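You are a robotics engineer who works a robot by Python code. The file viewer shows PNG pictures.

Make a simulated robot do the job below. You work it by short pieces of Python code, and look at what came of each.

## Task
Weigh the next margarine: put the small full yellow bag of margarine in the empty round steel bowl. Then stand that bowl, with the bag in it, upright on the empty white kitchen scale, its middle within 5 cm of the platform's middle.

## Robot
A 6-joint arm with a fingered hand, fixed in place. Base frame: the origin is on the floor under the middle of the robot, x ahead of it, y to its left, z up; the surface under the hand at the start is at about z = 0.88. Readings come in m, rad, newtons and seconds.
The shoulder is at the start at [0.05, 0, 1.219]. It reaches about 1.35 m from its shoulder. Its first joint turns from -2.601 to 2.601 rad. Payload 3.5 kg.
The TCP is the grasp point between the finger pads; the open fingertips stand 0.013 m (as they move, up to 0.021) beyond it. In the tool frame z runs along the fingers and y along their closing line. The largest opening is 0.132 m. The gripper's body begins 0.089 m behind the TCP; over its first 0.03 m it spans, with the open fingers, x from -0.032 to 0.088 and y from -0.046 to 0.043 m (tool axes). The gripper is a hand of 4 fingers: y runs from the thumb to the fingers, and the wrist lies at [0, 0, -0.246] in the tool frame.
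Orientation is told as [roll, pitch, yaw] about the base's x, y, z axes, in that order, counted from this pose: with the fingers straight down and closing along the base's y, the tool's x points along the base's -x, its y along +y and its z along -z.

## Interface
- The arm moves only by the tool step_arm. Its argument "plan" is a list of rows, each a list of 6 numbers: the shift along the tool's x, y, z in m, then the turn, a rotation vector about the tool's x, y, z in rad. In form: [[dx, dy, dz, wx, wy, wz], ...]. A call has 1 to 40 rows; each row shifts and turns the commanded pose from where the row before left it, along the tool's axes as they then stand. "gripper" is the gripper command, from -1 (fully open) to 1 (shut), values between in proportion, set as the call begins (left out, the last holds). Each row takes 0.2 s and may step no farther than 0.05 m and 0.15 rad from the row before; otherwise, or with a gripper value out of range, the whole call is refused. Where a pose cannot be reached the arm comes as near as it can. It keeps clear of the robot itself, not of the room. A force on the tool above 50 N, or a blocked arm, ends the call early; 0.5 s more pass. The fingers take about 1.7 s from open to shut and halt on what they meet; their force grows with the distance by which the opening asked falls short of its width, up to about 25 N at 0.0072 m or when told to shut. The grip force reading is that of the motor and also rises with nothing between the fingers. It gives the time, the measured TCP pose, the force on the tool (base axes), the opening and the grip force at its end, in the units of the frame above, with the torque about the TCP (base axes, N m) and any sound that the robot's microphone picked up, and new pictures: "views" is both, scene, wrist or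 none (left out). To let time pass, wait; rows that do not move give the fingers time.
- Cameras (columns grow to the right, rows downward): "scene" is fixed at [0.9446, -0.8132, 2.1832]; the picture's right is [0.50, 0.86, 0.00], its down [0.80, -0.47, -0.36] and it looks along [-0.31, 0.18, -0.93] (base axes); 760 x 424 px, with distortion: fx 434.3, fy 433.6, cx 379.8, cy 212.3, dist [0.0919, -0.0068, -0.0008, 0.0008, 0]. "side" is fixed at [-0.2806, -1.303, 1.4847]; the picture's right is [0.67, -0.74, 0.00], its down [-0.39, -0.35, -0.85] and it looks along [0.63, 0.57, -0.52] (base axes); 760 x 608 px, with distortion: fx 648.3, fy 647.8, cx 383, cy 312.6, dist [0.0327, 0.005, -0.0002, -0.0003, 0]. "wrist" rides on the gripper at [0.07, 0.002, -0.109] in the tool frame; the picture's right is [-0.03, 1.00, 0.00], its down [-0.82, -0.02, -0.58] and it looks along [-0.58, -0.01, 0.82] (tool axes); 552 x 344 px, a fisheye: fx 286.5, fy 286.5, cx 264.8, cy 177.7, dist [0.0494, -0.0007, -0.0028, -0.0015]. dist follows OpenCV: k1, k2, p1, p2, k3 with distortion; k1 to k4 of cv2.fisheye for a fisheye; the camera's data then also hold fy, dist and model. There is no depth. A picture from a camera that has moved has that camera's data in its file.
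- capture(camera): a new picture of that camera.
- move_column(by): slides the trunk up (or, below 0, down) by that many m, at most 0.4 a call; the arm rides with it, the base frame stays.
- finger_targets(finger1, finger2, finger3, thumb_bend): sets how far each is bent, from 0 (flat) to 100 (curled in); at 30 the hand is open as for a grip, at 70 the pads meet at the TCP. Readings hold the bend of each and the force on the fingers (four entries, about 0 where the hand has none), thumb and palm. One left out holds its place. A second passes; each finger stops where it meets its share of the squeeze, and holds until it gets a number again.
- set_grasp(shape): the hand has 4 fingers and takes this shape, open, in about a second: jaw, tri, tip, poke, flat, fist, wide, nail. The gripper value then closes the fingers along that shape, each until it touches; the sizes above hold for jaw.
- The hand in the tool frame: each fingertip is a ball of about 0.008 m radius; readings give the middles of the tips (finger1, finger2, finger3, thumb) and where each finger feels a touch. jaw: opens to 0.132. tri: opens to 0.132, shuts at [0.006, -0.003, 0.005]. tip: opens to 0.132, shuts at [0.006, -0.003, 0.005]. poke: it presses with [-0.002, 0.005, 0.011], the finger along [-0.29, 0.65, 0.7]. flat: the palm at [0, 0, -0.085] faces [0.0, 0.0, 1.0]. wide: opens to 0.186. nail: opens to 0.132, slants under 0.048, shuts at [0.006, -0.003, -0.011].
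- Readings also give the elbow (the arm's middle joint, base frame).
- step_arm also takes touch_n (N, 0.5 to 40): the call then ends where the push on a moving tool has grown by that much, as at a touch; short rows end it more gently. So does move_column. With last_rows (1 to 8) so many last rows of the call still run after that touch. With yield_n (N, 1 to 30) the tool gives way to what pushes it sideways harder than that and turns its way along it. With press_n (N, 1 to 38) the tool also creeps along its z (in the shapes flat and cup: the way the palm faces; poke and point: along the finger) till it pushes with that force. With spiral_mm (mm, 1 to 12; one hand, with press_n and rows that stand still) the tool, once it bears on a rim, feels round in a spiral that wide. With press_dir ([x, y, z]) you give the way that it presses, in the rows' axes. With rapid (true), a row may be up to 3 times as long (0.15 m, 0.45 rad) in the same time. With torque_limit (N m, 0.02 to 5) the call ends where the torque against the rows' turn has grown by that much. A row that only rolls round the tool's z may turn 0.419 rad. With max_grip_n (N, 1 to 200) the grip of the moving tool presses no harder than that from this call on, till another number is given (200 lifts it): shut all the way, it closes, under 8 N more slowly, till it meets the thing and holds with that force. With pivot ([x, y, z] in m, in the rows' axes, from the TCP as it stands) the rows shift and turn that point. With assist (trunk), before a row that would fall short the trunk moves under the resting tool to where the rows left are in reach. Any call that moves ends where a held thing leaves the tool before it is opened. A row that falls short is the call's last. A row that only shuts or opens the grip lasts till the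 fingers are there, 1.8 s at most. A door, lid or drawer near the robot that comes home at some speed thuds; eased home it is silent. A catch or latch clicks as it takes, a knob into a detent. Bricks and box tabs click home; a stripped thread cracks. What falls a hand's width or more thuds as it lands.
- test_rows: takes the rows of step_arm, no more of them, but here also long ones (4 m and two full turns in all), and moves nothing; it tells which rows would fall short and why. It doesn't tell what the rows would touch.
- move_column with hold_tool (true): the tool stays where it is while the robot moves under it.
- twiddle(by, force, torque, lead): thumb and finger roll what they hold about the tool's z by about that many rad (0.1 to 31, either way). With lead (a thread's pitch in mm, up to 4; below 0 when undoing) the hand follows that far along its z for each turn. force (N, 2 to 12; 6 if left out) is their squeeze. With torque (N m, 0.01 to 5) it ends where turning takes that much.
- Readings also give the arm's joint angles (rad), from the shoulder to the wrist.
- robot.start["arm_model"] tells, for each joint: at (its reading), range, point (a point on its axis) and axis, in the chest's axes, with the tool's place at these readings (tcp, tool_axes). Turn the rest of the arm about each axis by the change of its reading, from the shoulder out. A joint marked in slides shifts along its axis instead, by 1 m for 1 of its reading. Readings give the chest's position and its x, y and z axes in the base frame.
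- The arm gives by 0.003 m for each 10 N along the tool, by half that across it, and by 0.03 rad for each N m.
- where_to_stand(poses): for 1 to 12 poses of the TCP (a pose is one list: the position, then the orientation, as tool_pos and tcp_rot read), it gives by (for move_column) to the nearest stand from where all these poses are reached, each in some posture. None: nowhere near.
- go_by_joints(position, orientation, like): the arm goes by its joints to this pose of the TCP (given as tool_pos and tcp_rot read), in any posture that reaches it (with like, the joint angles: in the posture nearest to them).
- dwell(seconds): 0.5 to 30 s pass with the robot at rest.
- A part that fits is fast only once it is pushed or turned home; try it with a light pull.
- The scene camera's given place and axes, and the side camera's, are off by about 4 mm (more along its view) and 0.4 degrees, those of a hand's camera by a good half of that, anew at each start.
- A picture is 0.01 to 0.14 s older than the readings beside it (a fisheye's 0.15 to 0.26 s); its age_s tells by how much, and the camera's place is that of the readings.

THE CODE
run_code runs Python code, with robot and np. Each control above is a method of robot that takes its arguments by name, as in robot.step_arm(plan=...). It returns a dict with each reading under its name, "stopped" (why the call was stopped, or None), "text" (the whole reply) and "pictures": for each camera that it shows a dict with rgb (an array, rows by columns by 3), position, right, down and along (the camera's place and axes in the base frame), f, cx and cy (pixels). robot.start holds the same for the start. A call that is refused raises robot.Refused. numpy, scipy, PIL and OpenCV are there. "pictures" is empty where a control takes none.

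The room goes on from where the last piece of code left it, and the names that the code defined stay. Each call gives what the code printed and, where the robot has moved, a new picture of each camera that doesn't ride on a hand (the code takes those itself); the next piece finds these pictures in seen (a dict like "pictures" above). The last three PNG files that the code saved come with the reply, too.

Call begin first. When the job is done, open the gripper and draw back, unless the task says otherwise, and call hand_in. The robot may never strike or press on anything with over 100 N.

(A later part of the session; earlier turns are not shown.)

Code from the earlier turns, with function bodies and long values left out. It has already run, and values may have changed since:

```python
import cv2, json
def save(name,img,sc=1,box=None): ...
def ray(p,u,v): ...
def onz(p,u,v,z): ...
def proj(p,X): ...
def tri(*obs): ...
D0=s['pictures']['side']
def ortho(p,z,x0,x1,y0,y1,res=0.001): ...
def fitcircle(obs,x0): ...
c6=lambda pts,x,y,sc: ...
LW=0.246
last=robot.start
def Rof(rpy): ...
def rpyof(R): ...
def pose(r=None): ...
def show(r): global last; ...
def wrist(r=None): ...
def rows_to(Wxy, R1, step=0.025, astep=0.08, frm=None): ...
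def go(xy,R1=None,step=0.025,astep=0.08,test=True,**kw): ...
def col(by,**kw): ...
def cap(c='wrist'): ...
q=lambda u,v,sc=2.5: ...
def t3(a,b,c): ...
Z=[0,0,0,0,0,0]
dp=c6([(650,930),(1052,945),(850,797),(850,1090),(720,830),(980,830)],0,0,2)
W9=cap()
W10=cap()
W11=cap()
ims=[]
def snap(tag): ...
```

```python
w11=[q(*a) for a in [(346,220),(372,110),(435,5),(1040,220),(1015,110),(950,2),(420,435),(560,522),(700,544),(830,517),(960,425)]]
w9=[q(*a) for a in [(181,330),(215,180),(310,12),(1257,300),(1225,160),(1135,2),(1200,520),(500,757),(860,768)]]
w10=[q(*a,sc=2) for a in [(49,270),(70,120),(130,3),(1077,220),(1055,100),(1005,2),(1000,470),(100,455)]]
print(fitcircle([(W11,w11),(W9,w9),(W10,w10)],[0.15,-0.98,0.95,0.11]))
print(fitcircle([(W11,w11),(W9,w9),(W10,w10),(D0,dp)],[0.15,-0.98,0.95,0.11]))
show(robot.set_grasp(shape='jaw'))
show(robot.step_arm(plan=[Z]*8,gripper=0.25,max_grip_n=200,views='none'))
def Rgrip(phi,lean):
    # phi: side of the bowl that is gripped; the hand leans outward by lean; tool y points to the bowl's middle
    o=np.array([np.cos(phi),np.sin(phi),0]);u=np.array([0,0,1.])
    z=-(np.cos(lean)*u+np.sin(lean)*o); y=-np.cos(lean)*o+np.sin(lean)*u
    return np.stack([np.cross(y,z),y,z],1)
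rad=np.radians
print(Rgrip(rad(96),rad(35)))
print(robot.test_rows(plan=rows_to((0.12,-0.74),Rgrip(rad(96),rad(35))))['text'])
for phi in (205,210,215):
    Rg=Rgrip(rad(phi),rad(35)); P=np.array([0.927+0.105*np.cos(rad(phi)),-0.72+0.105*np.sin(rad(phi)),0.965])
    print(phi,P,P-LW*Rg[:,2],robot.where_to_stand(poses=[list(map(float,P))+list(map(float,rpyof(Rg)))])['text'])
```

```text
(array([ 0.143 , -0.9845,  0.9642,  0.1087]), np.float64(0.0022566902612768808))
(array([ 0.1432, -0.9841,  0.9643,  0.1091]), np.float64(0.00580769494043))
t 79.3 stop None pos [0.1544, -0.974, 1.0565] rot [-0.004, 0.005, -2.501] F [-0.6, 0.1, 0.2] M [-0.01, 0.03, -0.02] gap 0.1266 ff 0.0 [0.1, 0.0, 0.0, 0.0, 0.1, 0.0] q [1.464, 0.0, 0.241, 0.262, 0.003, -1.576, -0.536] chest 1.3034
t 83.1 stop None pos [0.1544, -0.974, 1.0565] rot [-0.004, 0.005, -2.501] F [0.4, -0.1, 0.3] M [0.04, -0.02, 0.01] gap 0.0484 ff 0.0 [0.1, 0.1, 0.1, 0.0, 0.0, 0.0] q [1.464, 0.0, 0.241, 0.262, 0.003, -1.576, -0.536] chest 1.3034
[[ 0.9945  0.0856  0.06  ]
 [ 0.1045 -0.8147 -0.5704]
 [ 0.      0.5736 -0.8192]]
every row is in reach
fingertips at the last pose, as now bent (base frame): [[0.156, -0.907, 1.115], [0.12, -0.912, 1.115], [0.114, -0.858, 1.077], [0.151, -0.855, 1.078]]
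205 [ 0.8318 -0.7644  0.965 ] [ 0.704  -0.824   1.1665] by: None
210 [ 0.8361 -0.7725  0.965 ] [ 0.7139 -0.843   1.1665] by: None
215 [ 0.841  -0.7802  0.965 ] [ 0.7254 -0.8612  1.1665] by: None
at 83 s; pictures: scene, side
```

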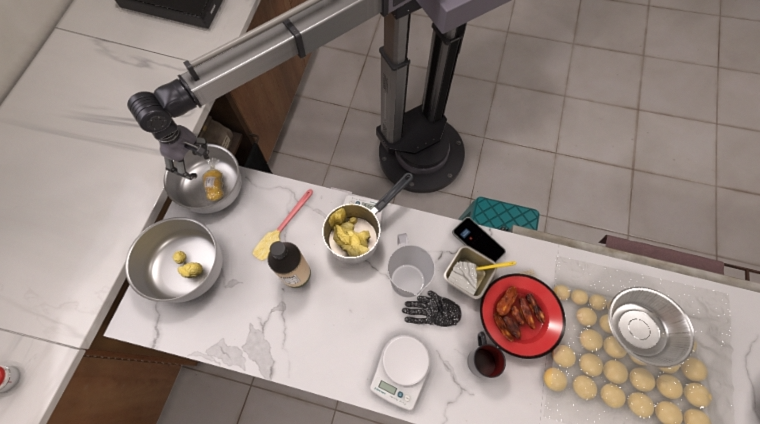

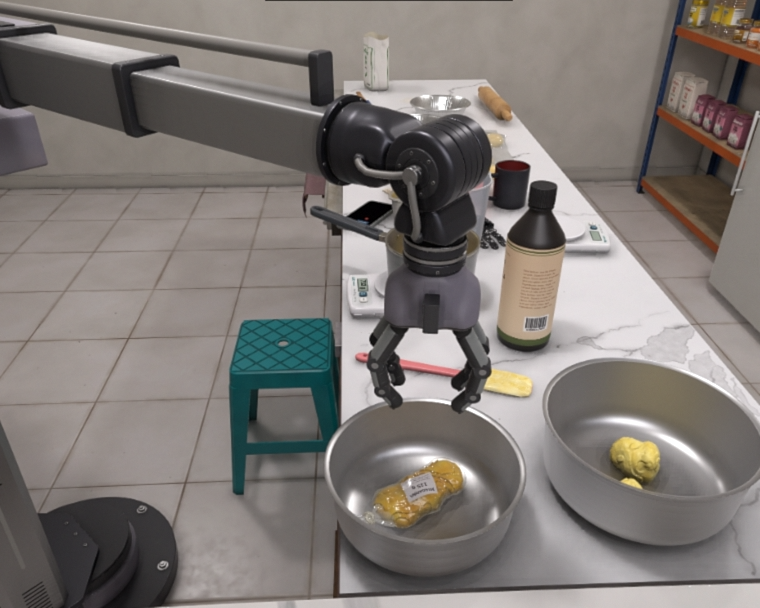

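```python
def path_rows(keys,frm=None,step=0.025,astep=0.08):
    rows=[];p,R=frm or pose()
    for Wxy,R1 in keys:
        rows+=rows_to(Wxy,R1,step,astep,frm=(p,R))
        Wz=(p-LW*R[:,2])[2]; p=np.array([Wxy[0],Wxy[1],Wz])+LW*R1[:,2];R=R1
    return rows
pol=lambda r,a:(0.05+r*np.cos(rad(a)),r*np.sin(rad(a)))
for phi,W in ((205,(0.704,-0.824)),(210,(0.714,-0.843)),(215,(0.7254,-0.8612))):
    keys=[((0.12,-0.74),Rgrip(rad(96),rad(35))),(pol(1.04,-80),Rgrip(rad(105),rad(35))),(pol(1.05,-60),Rgrip(rad(130),rad(35))),(pol(1.06,-52),Rgrip(rad(160),rad(35))),(W,Rgrip(rad(phi),rad(35)))]
    print(robot.test_rows(plan=path_rows(keys,step=0.05,astep=0.15))['text'])
```

```text
every row is in reach
fingertips at the last pose, as now bent (base frame): [[0.85, -0.732, 1.113], [0.866, -0.764, 1.114], [0.817, -0.788, 1.076], [0.802, -0.754, 1.076]]
every row is in reach
fingertips at the last pose, as now bent (base frame): [[0.852, -0.739, 1.113], [0.871, -0.769, 1.114], [0.824, -0.797, 1.076], [0.806, -0.764, 1.076]]
every row is in reach
fingertips at the last pose, as now bent (base frame): [[0.854, -0.745, 1.113], [0.875, -0.774, 1.114], [0.831, -0.806, 1.076], [0.81, -0.775, 1.076]]
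at 83 s; pictures: scene, side
```

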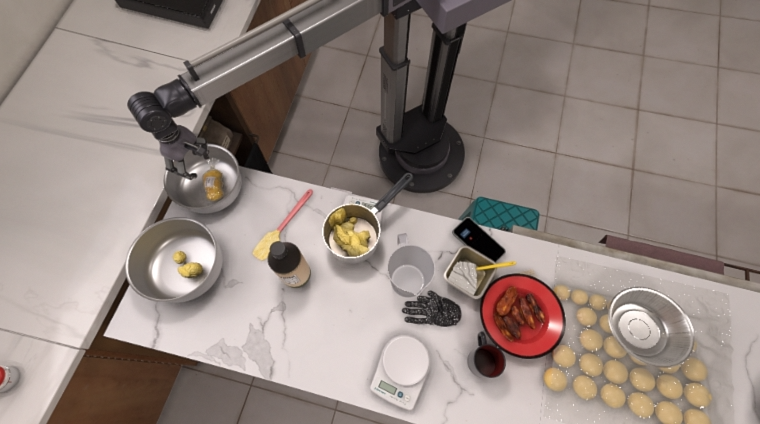

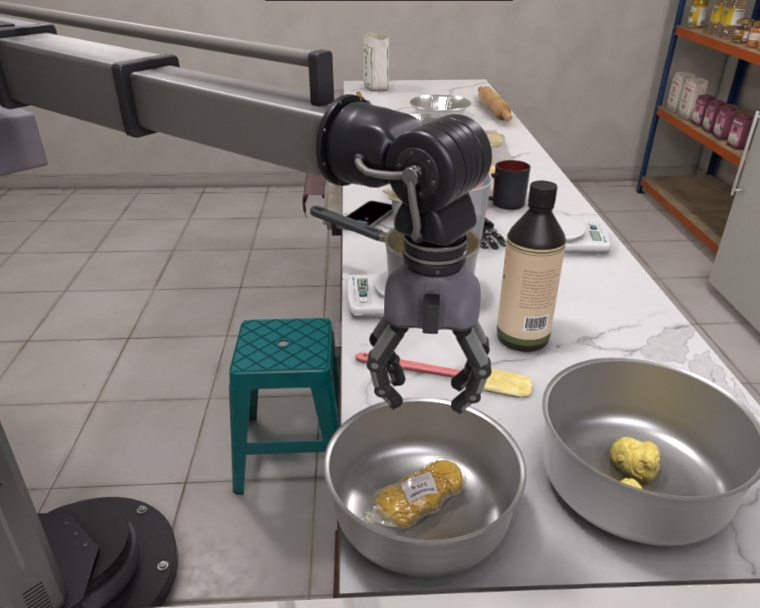

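```python
C=np.array([0.1435,-0.984]); phi=rad(96); o=np.array([np.cos(phi),np.sin(phi)])
Rg=Rgrip(phi,rad(35))
go(C+0.1035*o,Rg,views='none')
col(0.995-last['tool_pos'][2])
go(C+0.1035*o,Rg,views='none')
show(robot.dwell(seconds=0.5))
W12=cap(); save('a.png',W12['rgb'],2.5)
D=cap('side'); save('b.png',D['rgb'],3.5,(230,300,550,600))
```

```text
t 85.8 stop None pos [0.1325, -0.8808, 1.1005] rot [0.61, -0.002, -3.028] F [0.5, 0.5, -0.8] M [-0.02, -0.03, 0.04] gap 0.0484 ff 0.0 [0.0, 0.1, 0.0, 0.0, 0.1, 0.1] q [1.48, 0.0, 0.122, 0.141, 0.014, -0.96, -0.028] chest 1.3031
t 87.6 stop None pos [0.1322, -0.8808, 0.9966] rot [0.614, -0.001, -3.035] F [0.0, 0.8, 0.0] M [0.01, 0.0, 0.02] gap 0.0484 ff 0.1 [0.1, 0.0, 0.1, 0.0, 0.0, 0.0] q [1.48, 0.0, 0.12, 0.141, 0.009, -0.956, -0.017] chest 1.1981
t 87.9 stop None pos [0.1319, -0.8805, 0.9937] rot [0.614, -0.001, -3.035] F [0.5, -0.8, -0.1] M [0.01, -0.02, 0.03] gap 0.0484 ff 0.0 [0.0, 0.0, 0.0, 0.1, 0.0, 0.1] q [1.48, 0.0, 0.12, 0.141, 0.009, -0.956, -0.017] chest 1.1968
t 88.5 stop None pos [0.133, -0.8808, 0.9952] rot [0.614, -0.001, -3.035] F [-0.7, -0.2, 1.2] M [0.0, -0.01, 0.0] gap 0.0484 ff 0.0 [0.0, 0.0, 0.0, 0.1, 0.0, 0.0] q [1.478, 0.0, 0.122, 0.141, 0.007, -0.956, -0.017] chest 1.1967
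at 88 s; pictures: scene, side, a.png, b.png
```

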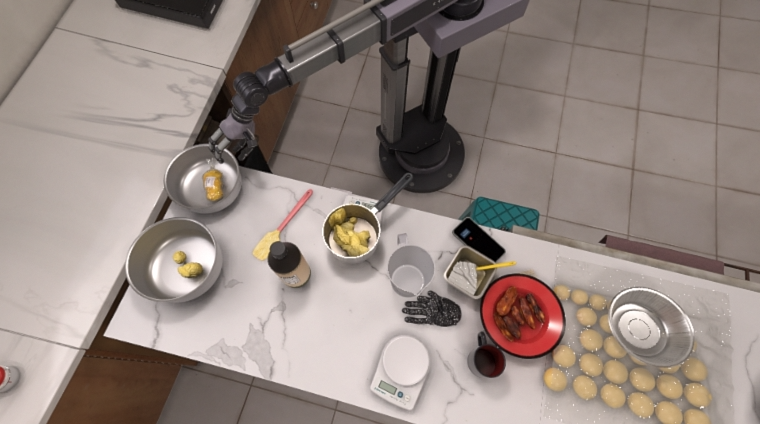

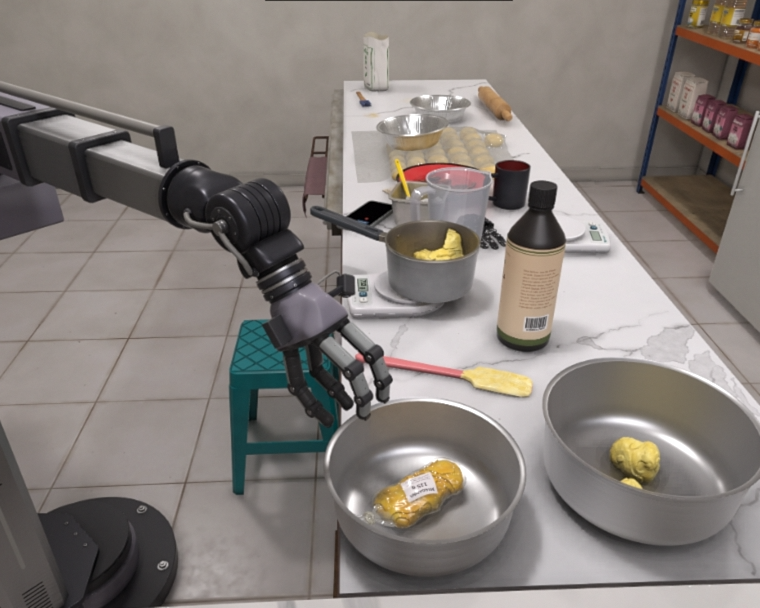

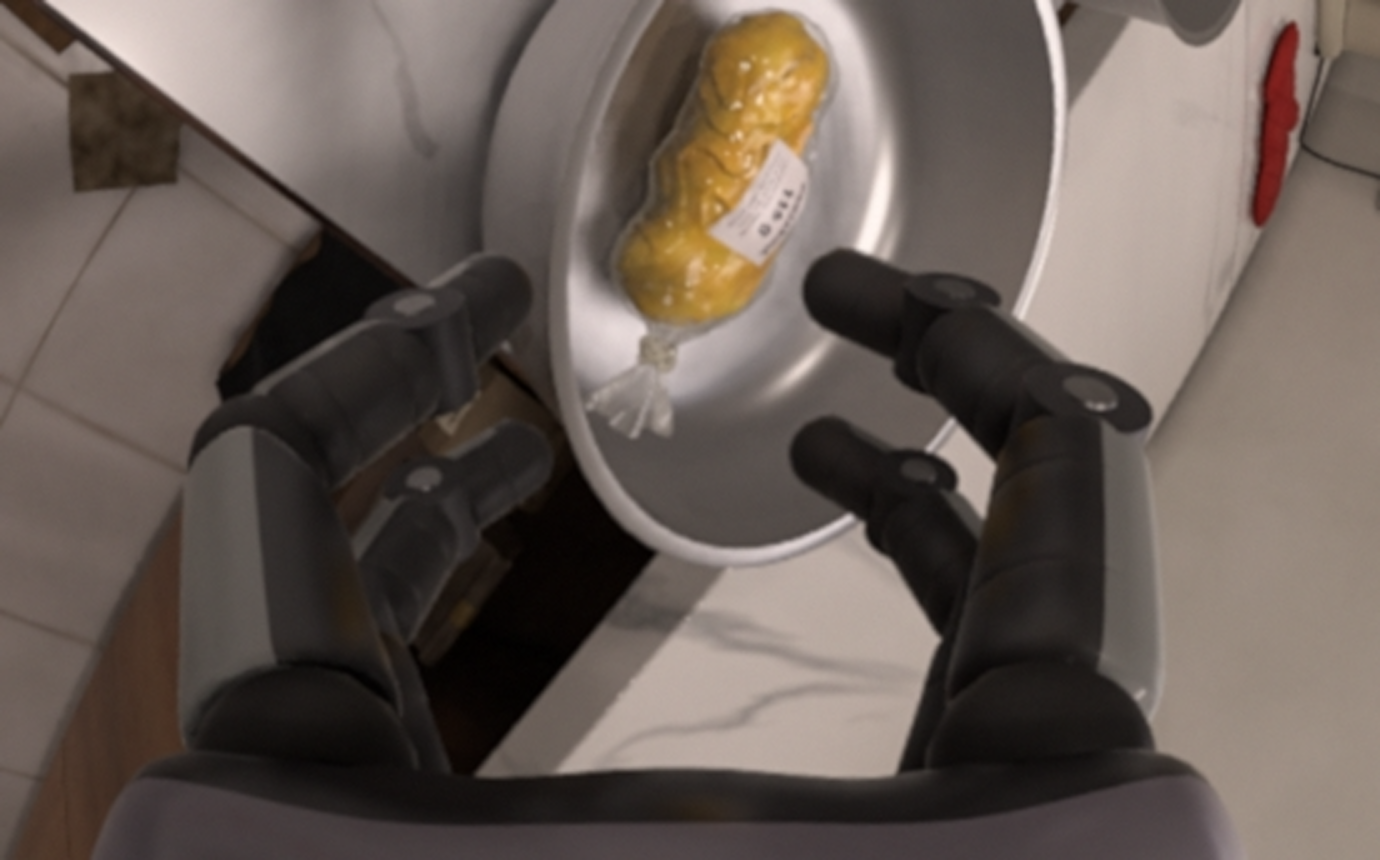

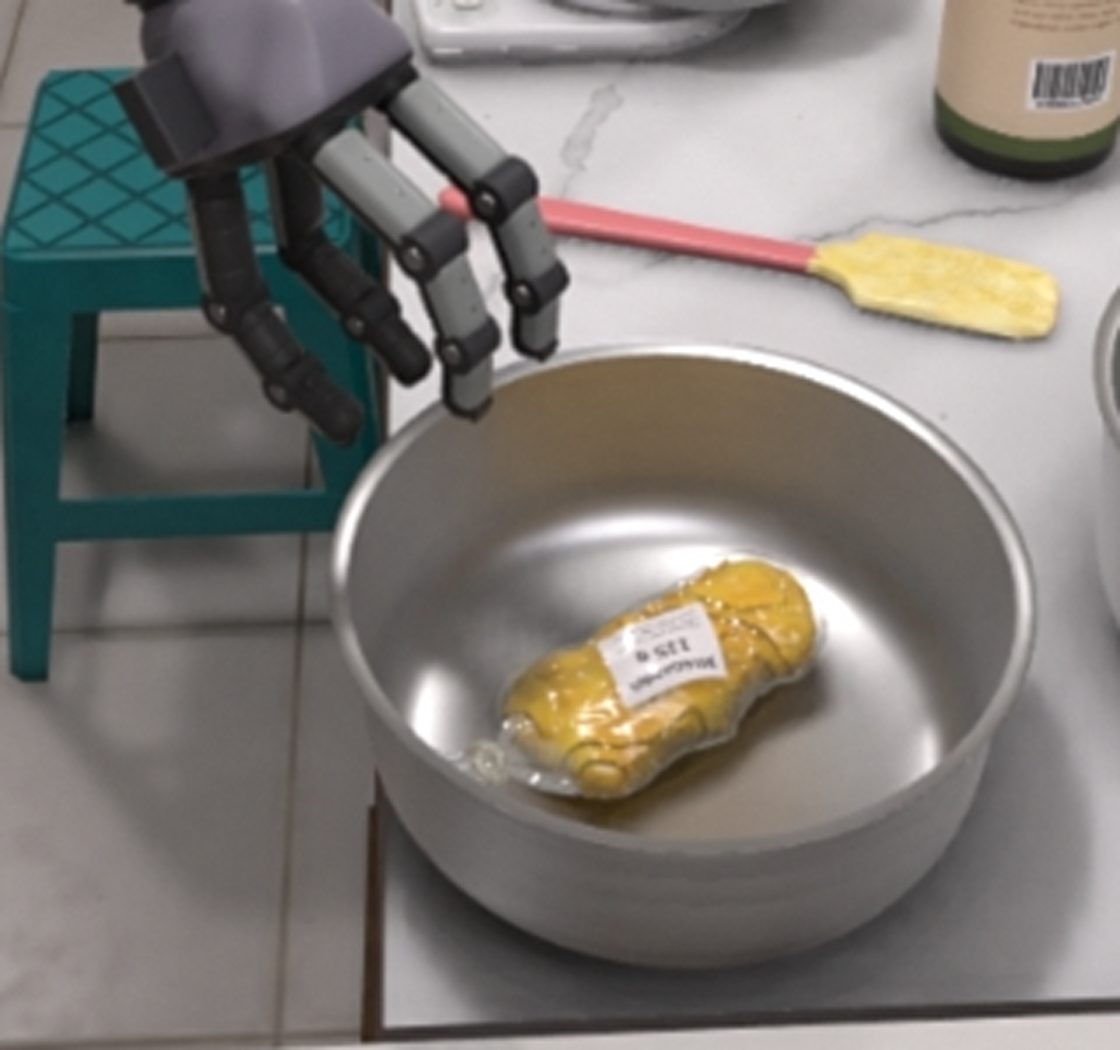

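```python
def circ(P,c,z,r,im,sc,colr=(0,255,0),off=(0,0)):
    a=np.linspace(0,2*np.pi,90)
    uv=proj(P,np.stack([c[0]+r*np.cos(a),c[1]+r*np.sin(a),np.full_like(a,z)],1))
    for u,v in uv: cv2.circle(im,(int((u-off[0]+0.5)*sc),int((v-off[1]+0.5)*sc)),2,colr,-1)
def big(P,sc,box=None):
    im=P['rgb'] if box is None else P['rgb'][box[1]:box[3],box[0]:box[2]]
    return cv2.resize(im,None,fx=sc,fy=sc,interpolation=cv2.INTER_CUBIC)
col(0.938-last['tool_pos'][2],touch_n=2)
show(robot.dwell(seconds=0.5))
W13=cap(); im=big(W13,2.5); circ(W13,C,0.963,0.110,im,2.5); circ(W13,C,0.93,0.102,im,2.5,(255,0,0)); save('a.png',im)
D=cap('side'); save('b.png',D['rgb'],3.5,(230,300,550,600))
```

```text
t 92.5 stop None pos [0.1323, -0.882, 0.9385] rot [0.614, -0.001, -3.035] F [0.0, 0.2, 0.1] M [0.04, 0.01, 0.0] gap 0.0484 ff 0.1 [0.0, 0.0, 0.0, 0.1, 0.1, 0.0] q [1.478, 0.0, 0.122, 0.141, 0.009, -0.956, -0.017] chest 1.1406
t 93.0 stop None pos [0.1323, -0.882, 0.9385] rot [0.614, -0.001, -3.035] F [-0.1, 0.3, 0.7] M [0.02, -0.02, 0.01] gap 0.0484 ff 0.0 [0.0, 0.1, 0.0, 0.0, 0.1, 0.0] q [1.478, 0.0, 0.122, 0.141, 0.009, -0.956, -0.017] chest 1.1406
at 93 s; pictures: scene, side, a.png, b.png
```

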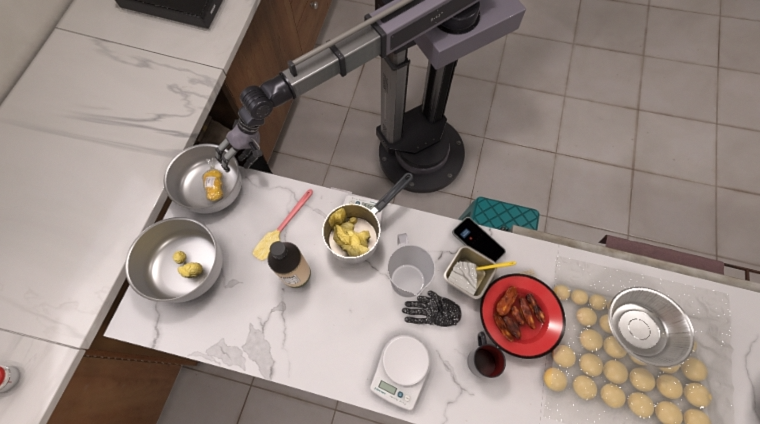

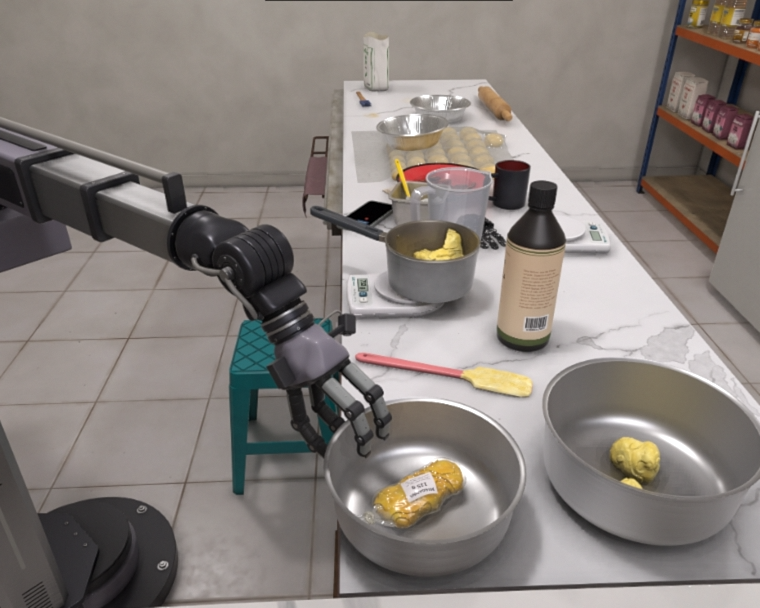

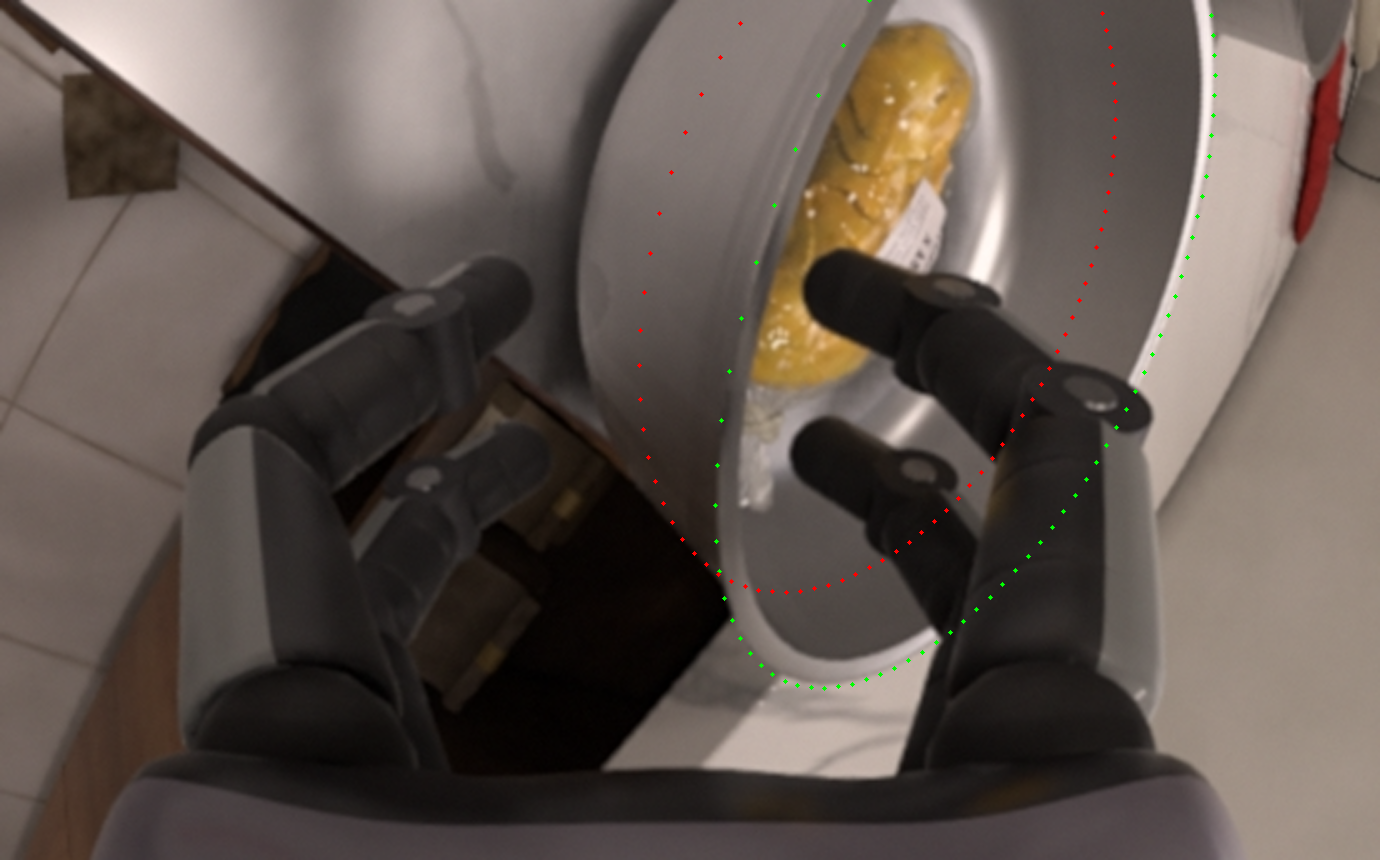

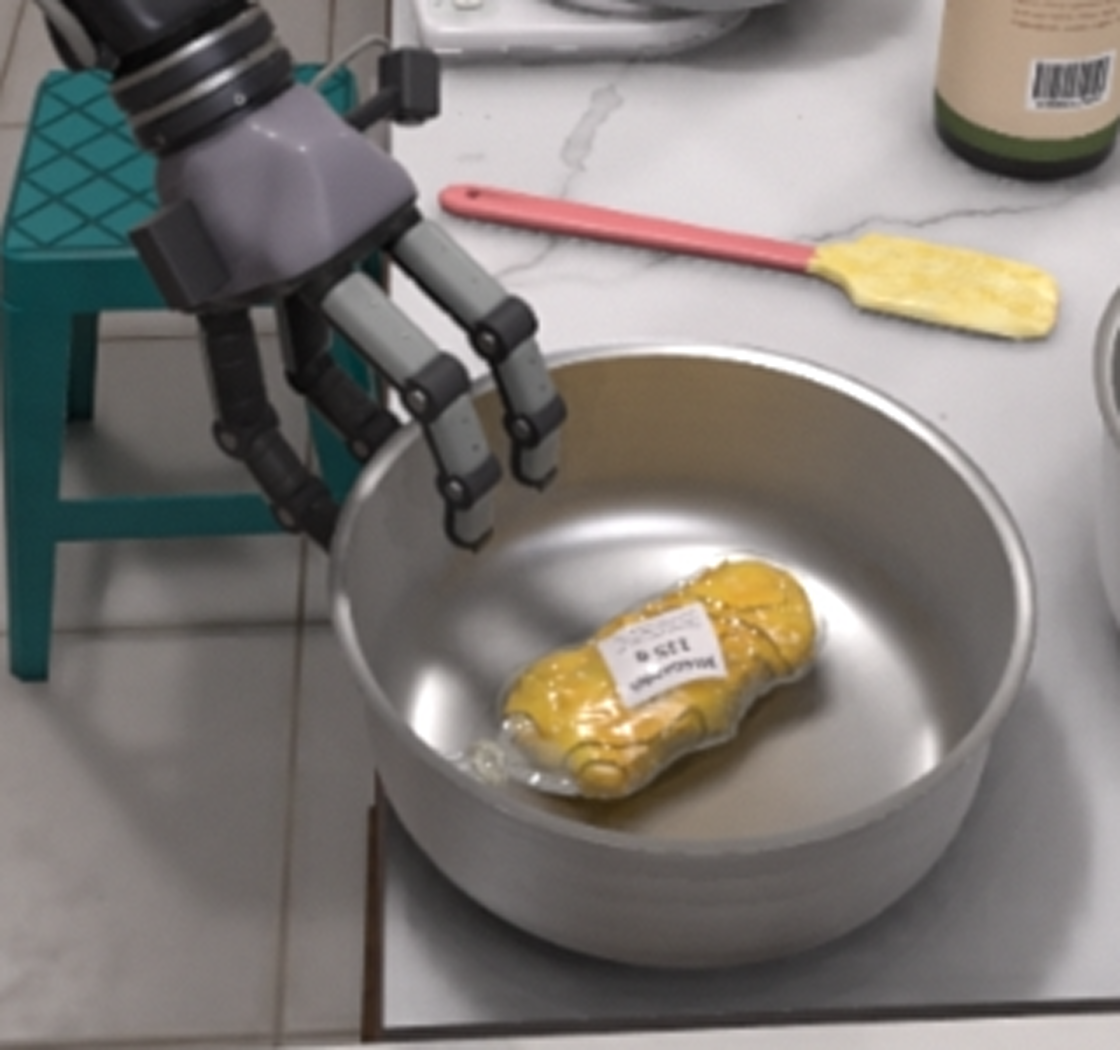

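```python
r=show(robot.step_arm(plan=[Z]*5,gripper=0.72,views='none'))
r=show(robot.step_arm(plan=[Z]*8,gripper=1,max_grip_n=12,views='none')); print(r['fingertips'],r.get('touch'))
r=show(robot.step_arm(plan=[Z]*8,gripper=1,max_grip_n=200,views='none')); print(r['fingertips'],r.get('touch'))
W14=cap(); im=big(W14,2.5); circ(W14,C,0.963,0.110,im,2.5); save('a.png',im)
D=cap('side'); save('b.png',D['rgb'],3.5,(230,300,550,600))
```

```text
t 94.8 stop None pos [0.1323, -0.882, 0.9385] rot [0.614, -0.001, -3.035] F [-0.1, -0.3, 0.4] M [0.06, -0.01, 0.0] gap 0.0165 ff 0.1 [0.0, 0.0, 0.0, 0.1, 0.0, 0.0] q [1.478, 0.0, 0.122, 0.141, 0.009, -0.956, -0.017] chest 1.1406
t 97.1 stop None pos [0.1328, -0.8804, 0.9388] rot [0.607, -0.003, -3.033] F [0.4, 0.1, 1.1] M [0.21, 0.0, 0.0] gap 0.0 ff 11.7 [11.6, 10.8, 11.6, 0.0, 10.7, 0.0] q [1.478, 0.0, 0.122, 0.143, 0.009, -0.965, -0.019] chest 1.1406
[[0.0174, 0.0096, 0.0055], [-0.0179, 0.0075, 0.0053], [-0.0176, -0.0089, 0.0053], [0.0187, -0.0059, 0.0052]] [[0.0197, 0.0048, 0.0032], [-0.0199, 0.0041, 0.0026], [-0.0137, -0.0074, 0.0123], [0.018, -0.0011, 0.0064]]
t 99.4 stop None pos [0.1326, -0.8801, 0.9372] rot [0.602, -0.001, -3.036] F [0.3, -0.9, 0.5] M [0.34, 0.01, 0.01] gap 0.0 ff 25.1 [23.1, 20.8, 22.7, 0.0, 20.9, 0.0] q [1.478, 0.0, 0.122, 0.143, 0.009, -0.969, -0.017] chest 1.1406
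[[0.0176, 0.0087, 0.0058], [-0.0174, 0.0073, 0.0055], [-0.0176, -0.0089, 0.0053], [0.0186, -0.0062, 0.0048]] [[0.0195, 0.0041, 0.004], [-0.019, 0.0034, 0.0031], [-0.0142, -0.0067, 0.0129], [0.017, -0.0002, 0.0067]]
at 99 s; pictures: scene, side, a.png, b.png
```

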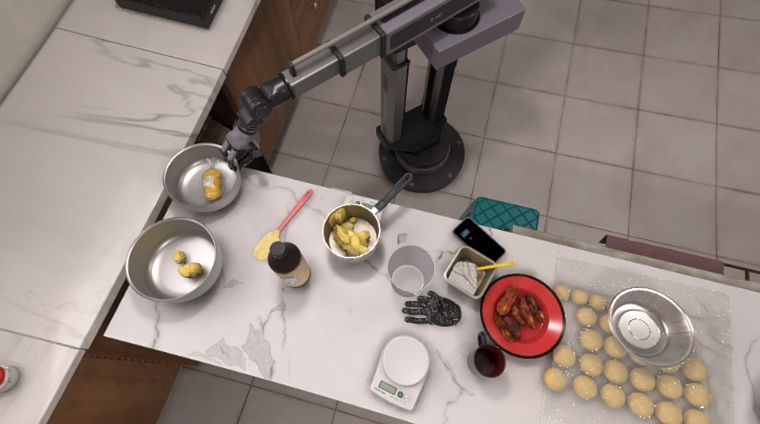

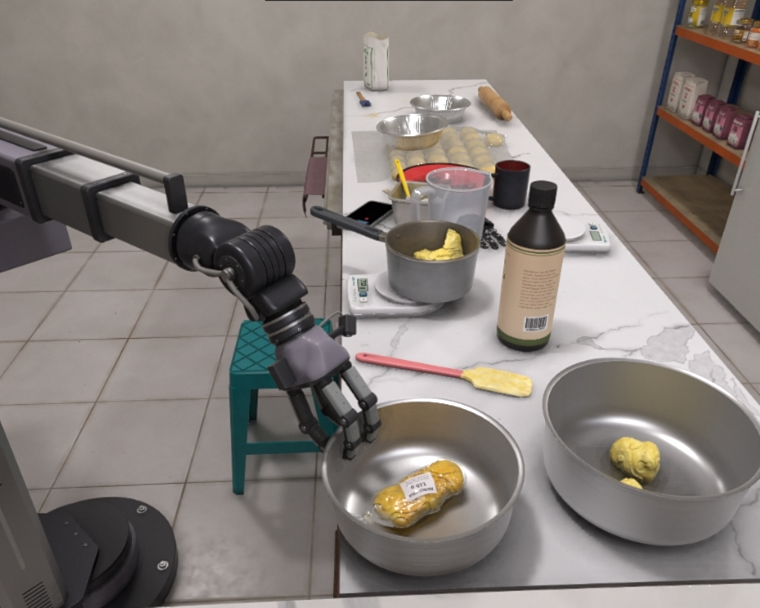

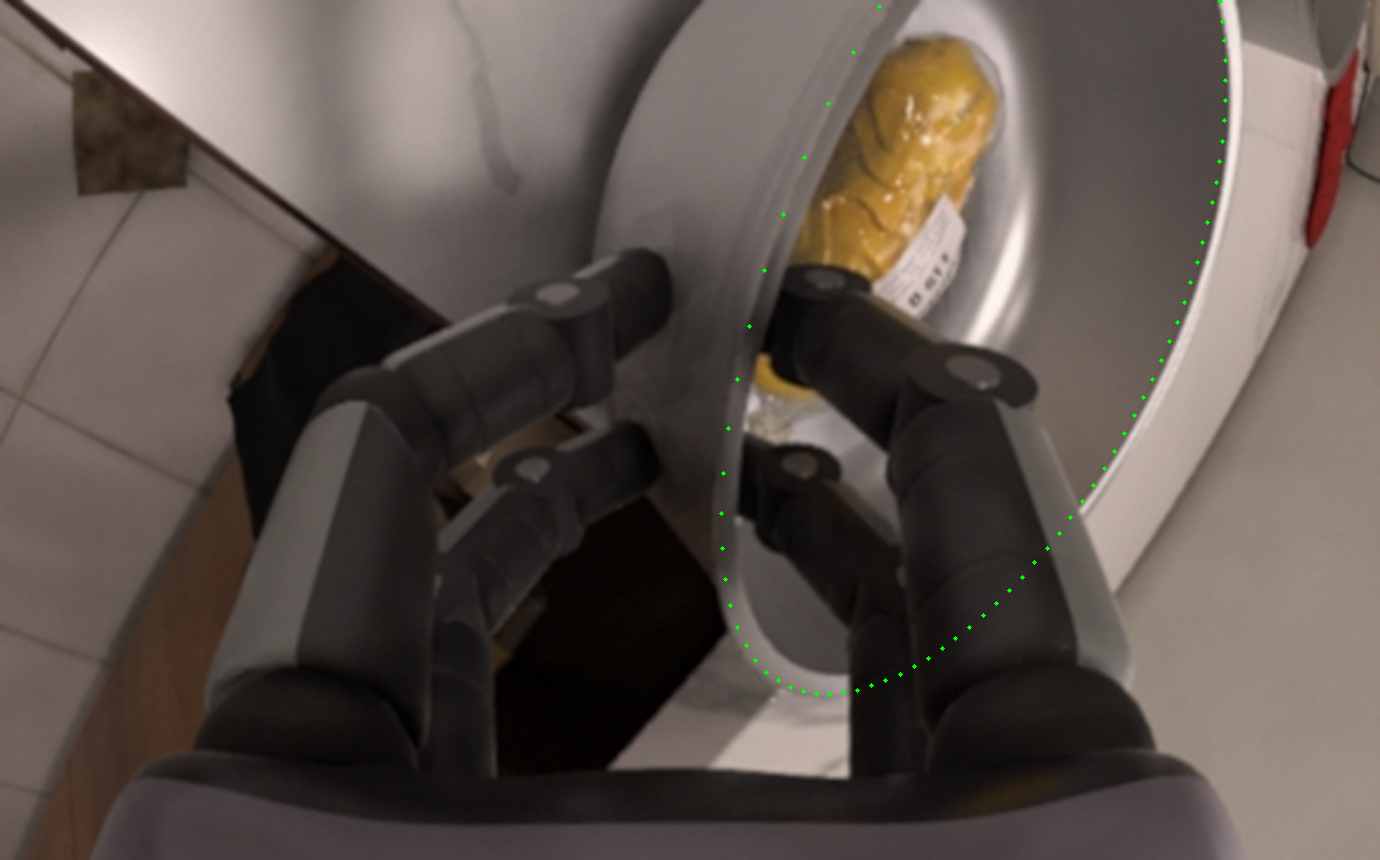

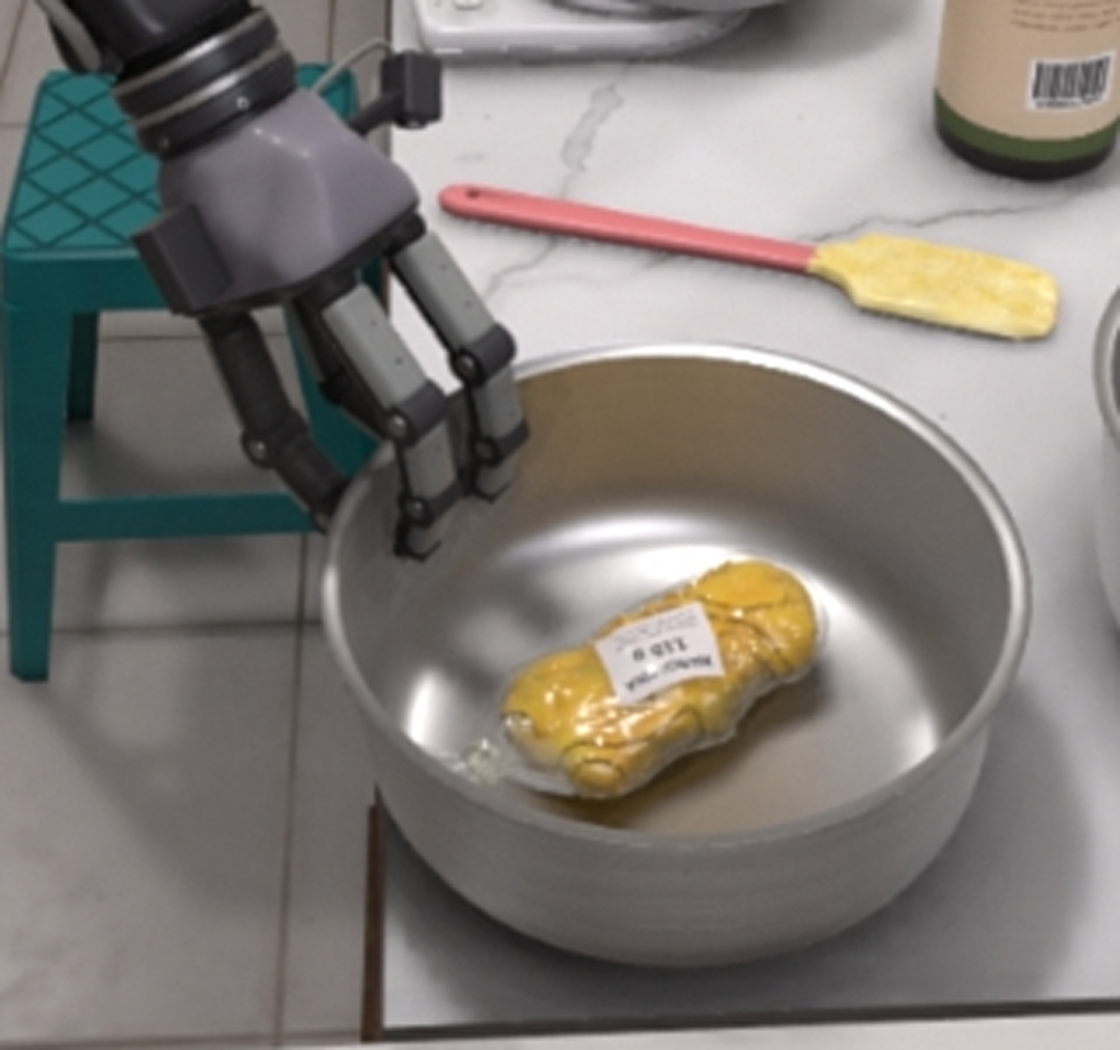

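```python
col(0.02,touch_n=20)
r=show(robot.dwell(seconds=1.5)); print(r['fingertips'],r.get('touch'))
W15=cap(); im=big(W15,2.5); circ(W15,C,0.983,0.110,im,2.5); save('a.png',im)
D=cap('side'); im=big(D,3.5,(230,300,550,600)); circ(D,C,0.983,0.110,im,3.5,off=(230,300)); save('b.png',im)
```

```text
t 101.5 stop None pos [0.1323, -0.8795, 0.9559] rot [0.612, -0.005, -3.036] F [0.8, 0.3, -4.3] M [0.37, 0.0, 0.0] gap 0.0 ff 25.6 [23.1, 20.8, 23.5, 0.1, 21.1, 0.0] q [1.478, 0.0, 0.122, 0.141, 0.007, -0.958, -0.017] chest 1.158
t 103.0 stop None pos [0.1323, -0.8796, 0.9559] rot [0.612, -0.005, -3.036] F [0.5, 1.1, -3.0] M [0.35, 0.03, -0.03] gap 0.0 ff 25.6 [23.5, 21.5, 23.7, 0.0, 21.1, 0.1] q [1.478, 0.0, 0.122, 0.141, 0.007, -0.958, -0.017] chest 1.158
[[0.0185, 0.0072, 0.0044], [-0.0177, 0.0063, 0.0045], [-0.0176, -0.0089, 0.0053], [0.0189, -0.0047, 0.0056]] [[0.0196, 0.0041, 0.0032], [-0.0193, 0.0031, 0.0026], [-0.0143, -0.0075, 0.0136], [0.0182, -0.0011, 0.0073]]
at 103 s; pictures: scene, side, a.png, b.png
```

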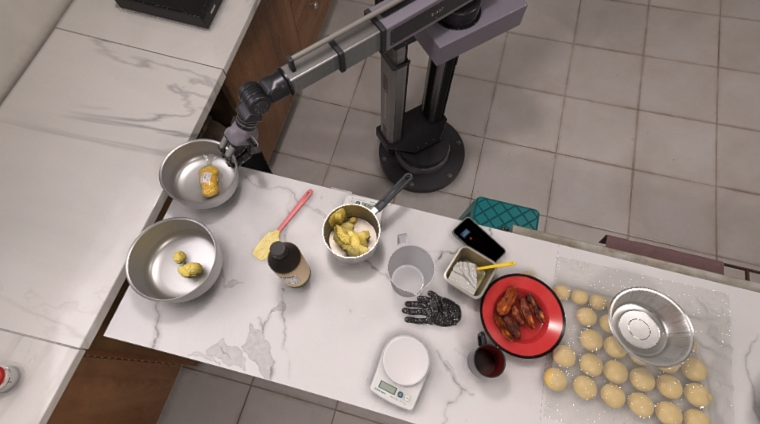

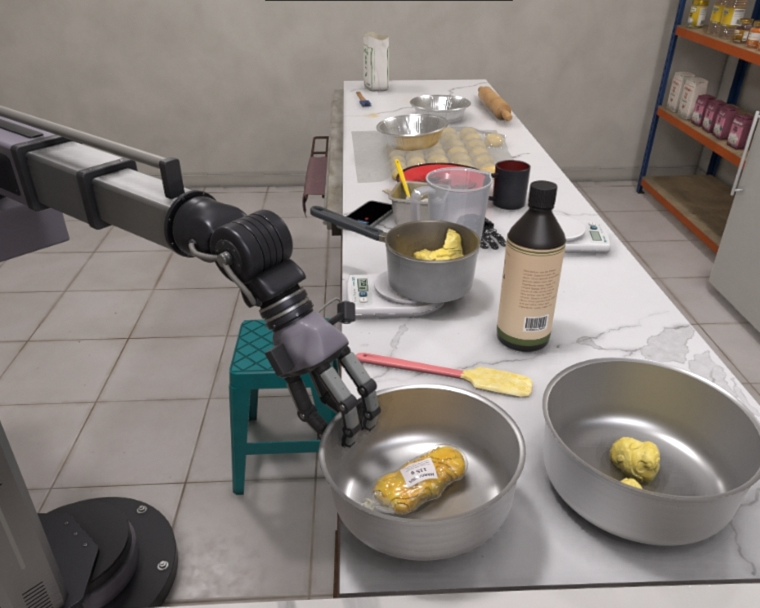

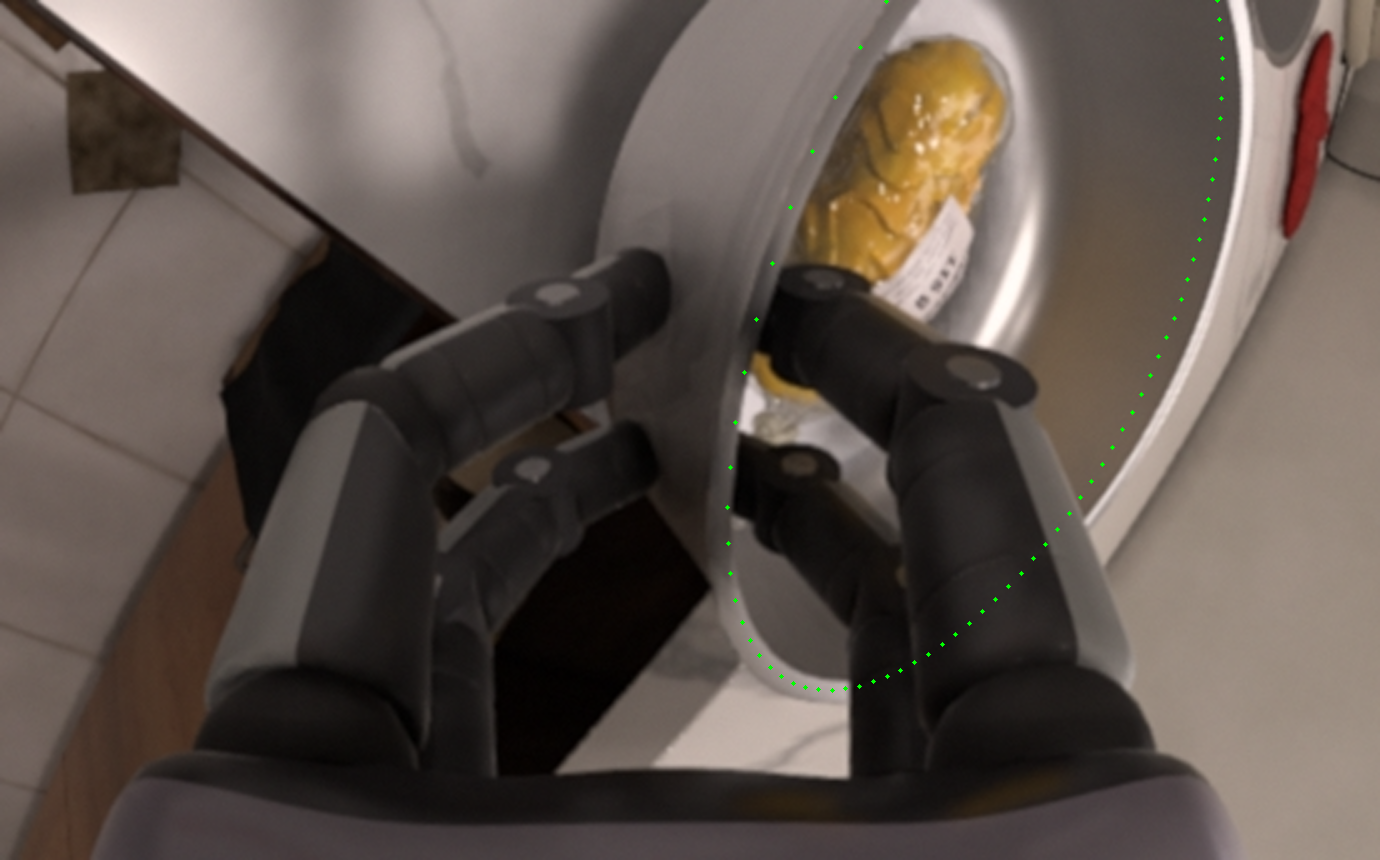

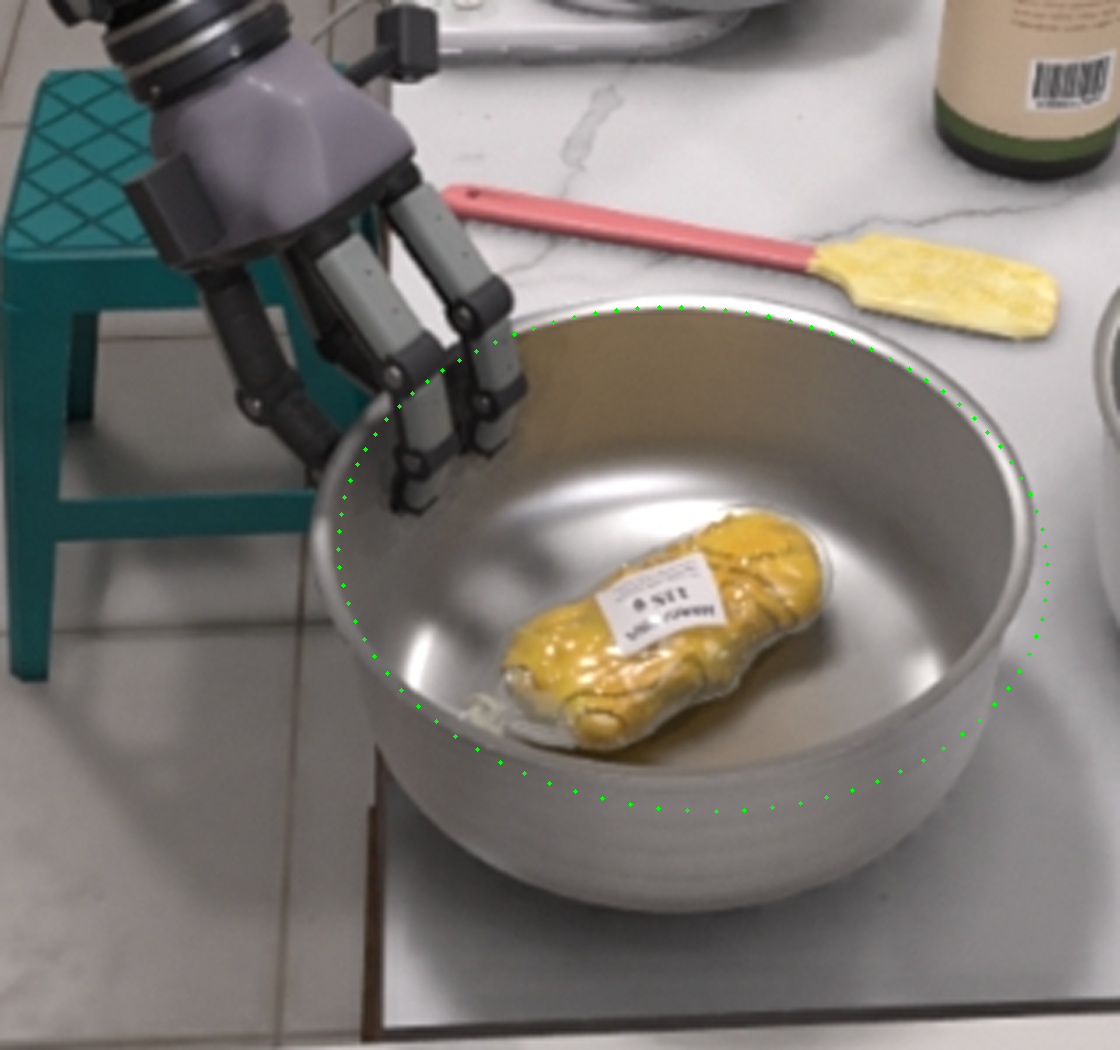

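```python
import re
def travel():
    return last['trunk travel left (down, up)']
col(0.07,touch_n=20)
print(travel())
col(travel()[1]-0.002,touch_n=20)
r=show(robot.dwell(seconds=1.0)); print(r['fingertips'],r.get('touch'))
W16=cap(); save('a.png',np.hstack([big(W15,1.5),big(W16,1.5)]))
```

```text
t 108.0 stop None pos [0.1329, -0.8806, 1.0275] rot [0.61, -0.005, -3.035] F [-0.9, -0.1, -3.1] M [0.38, 0.05, 0.0] gap 0.0 ff 25.4 [24.0, 21.6, 24.7, 0.1, 21.4, 0.1] q [1.478, 0.0, 0.122, 0.141, 0.007, -0.96, -0.017] chest 1.2299
[-0.895, 0.075]
t 113.0 stop None pos [0.1338, -0.8807, 1.1] rot [0.613, -0.004, -3.036] F [-0.6, 0.3, -2.9] M [0.33, 0.05, 0.01] gap 0.0 ff 25.3 [24.2, 21.9, 25.5, 0.0, 21.8, 0.1] q [1.478, 0.0, 0.122, 0.141, 0.007, -0.958, -0.017] chest 1.3016
t 114.0 stop None pos [0.1338, -0.8807, 1.1] rot [0.613, -0.004, -3.036] F [0.2, 0.9, -3.6] M [0.32, 0.05, 0.0] gap 0.0 ff 24.6 [24.6, 21.7, 25.2, 0.0, 22.2, 0.1] q [1.478, 0.0, 0.122, 0.141, 0.007, -0.958, -0.017] chest 1.3017
[[0.0185, 0.0072, 0.0044], [-0.0177, 0.0063, 0.0045], [-0.0179, -0.0078, 0.006], [0.0191, -0.0057, 0.0047]] [[0.019, 0.0038, 0.0043], [-0.0192, 0.0026, 0.0032], [-0.0139, -0.0057, 0.0121], [0.0177, -0.0013, 0.0063]]
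at 114 s; pictures: scene, side, a.png
```

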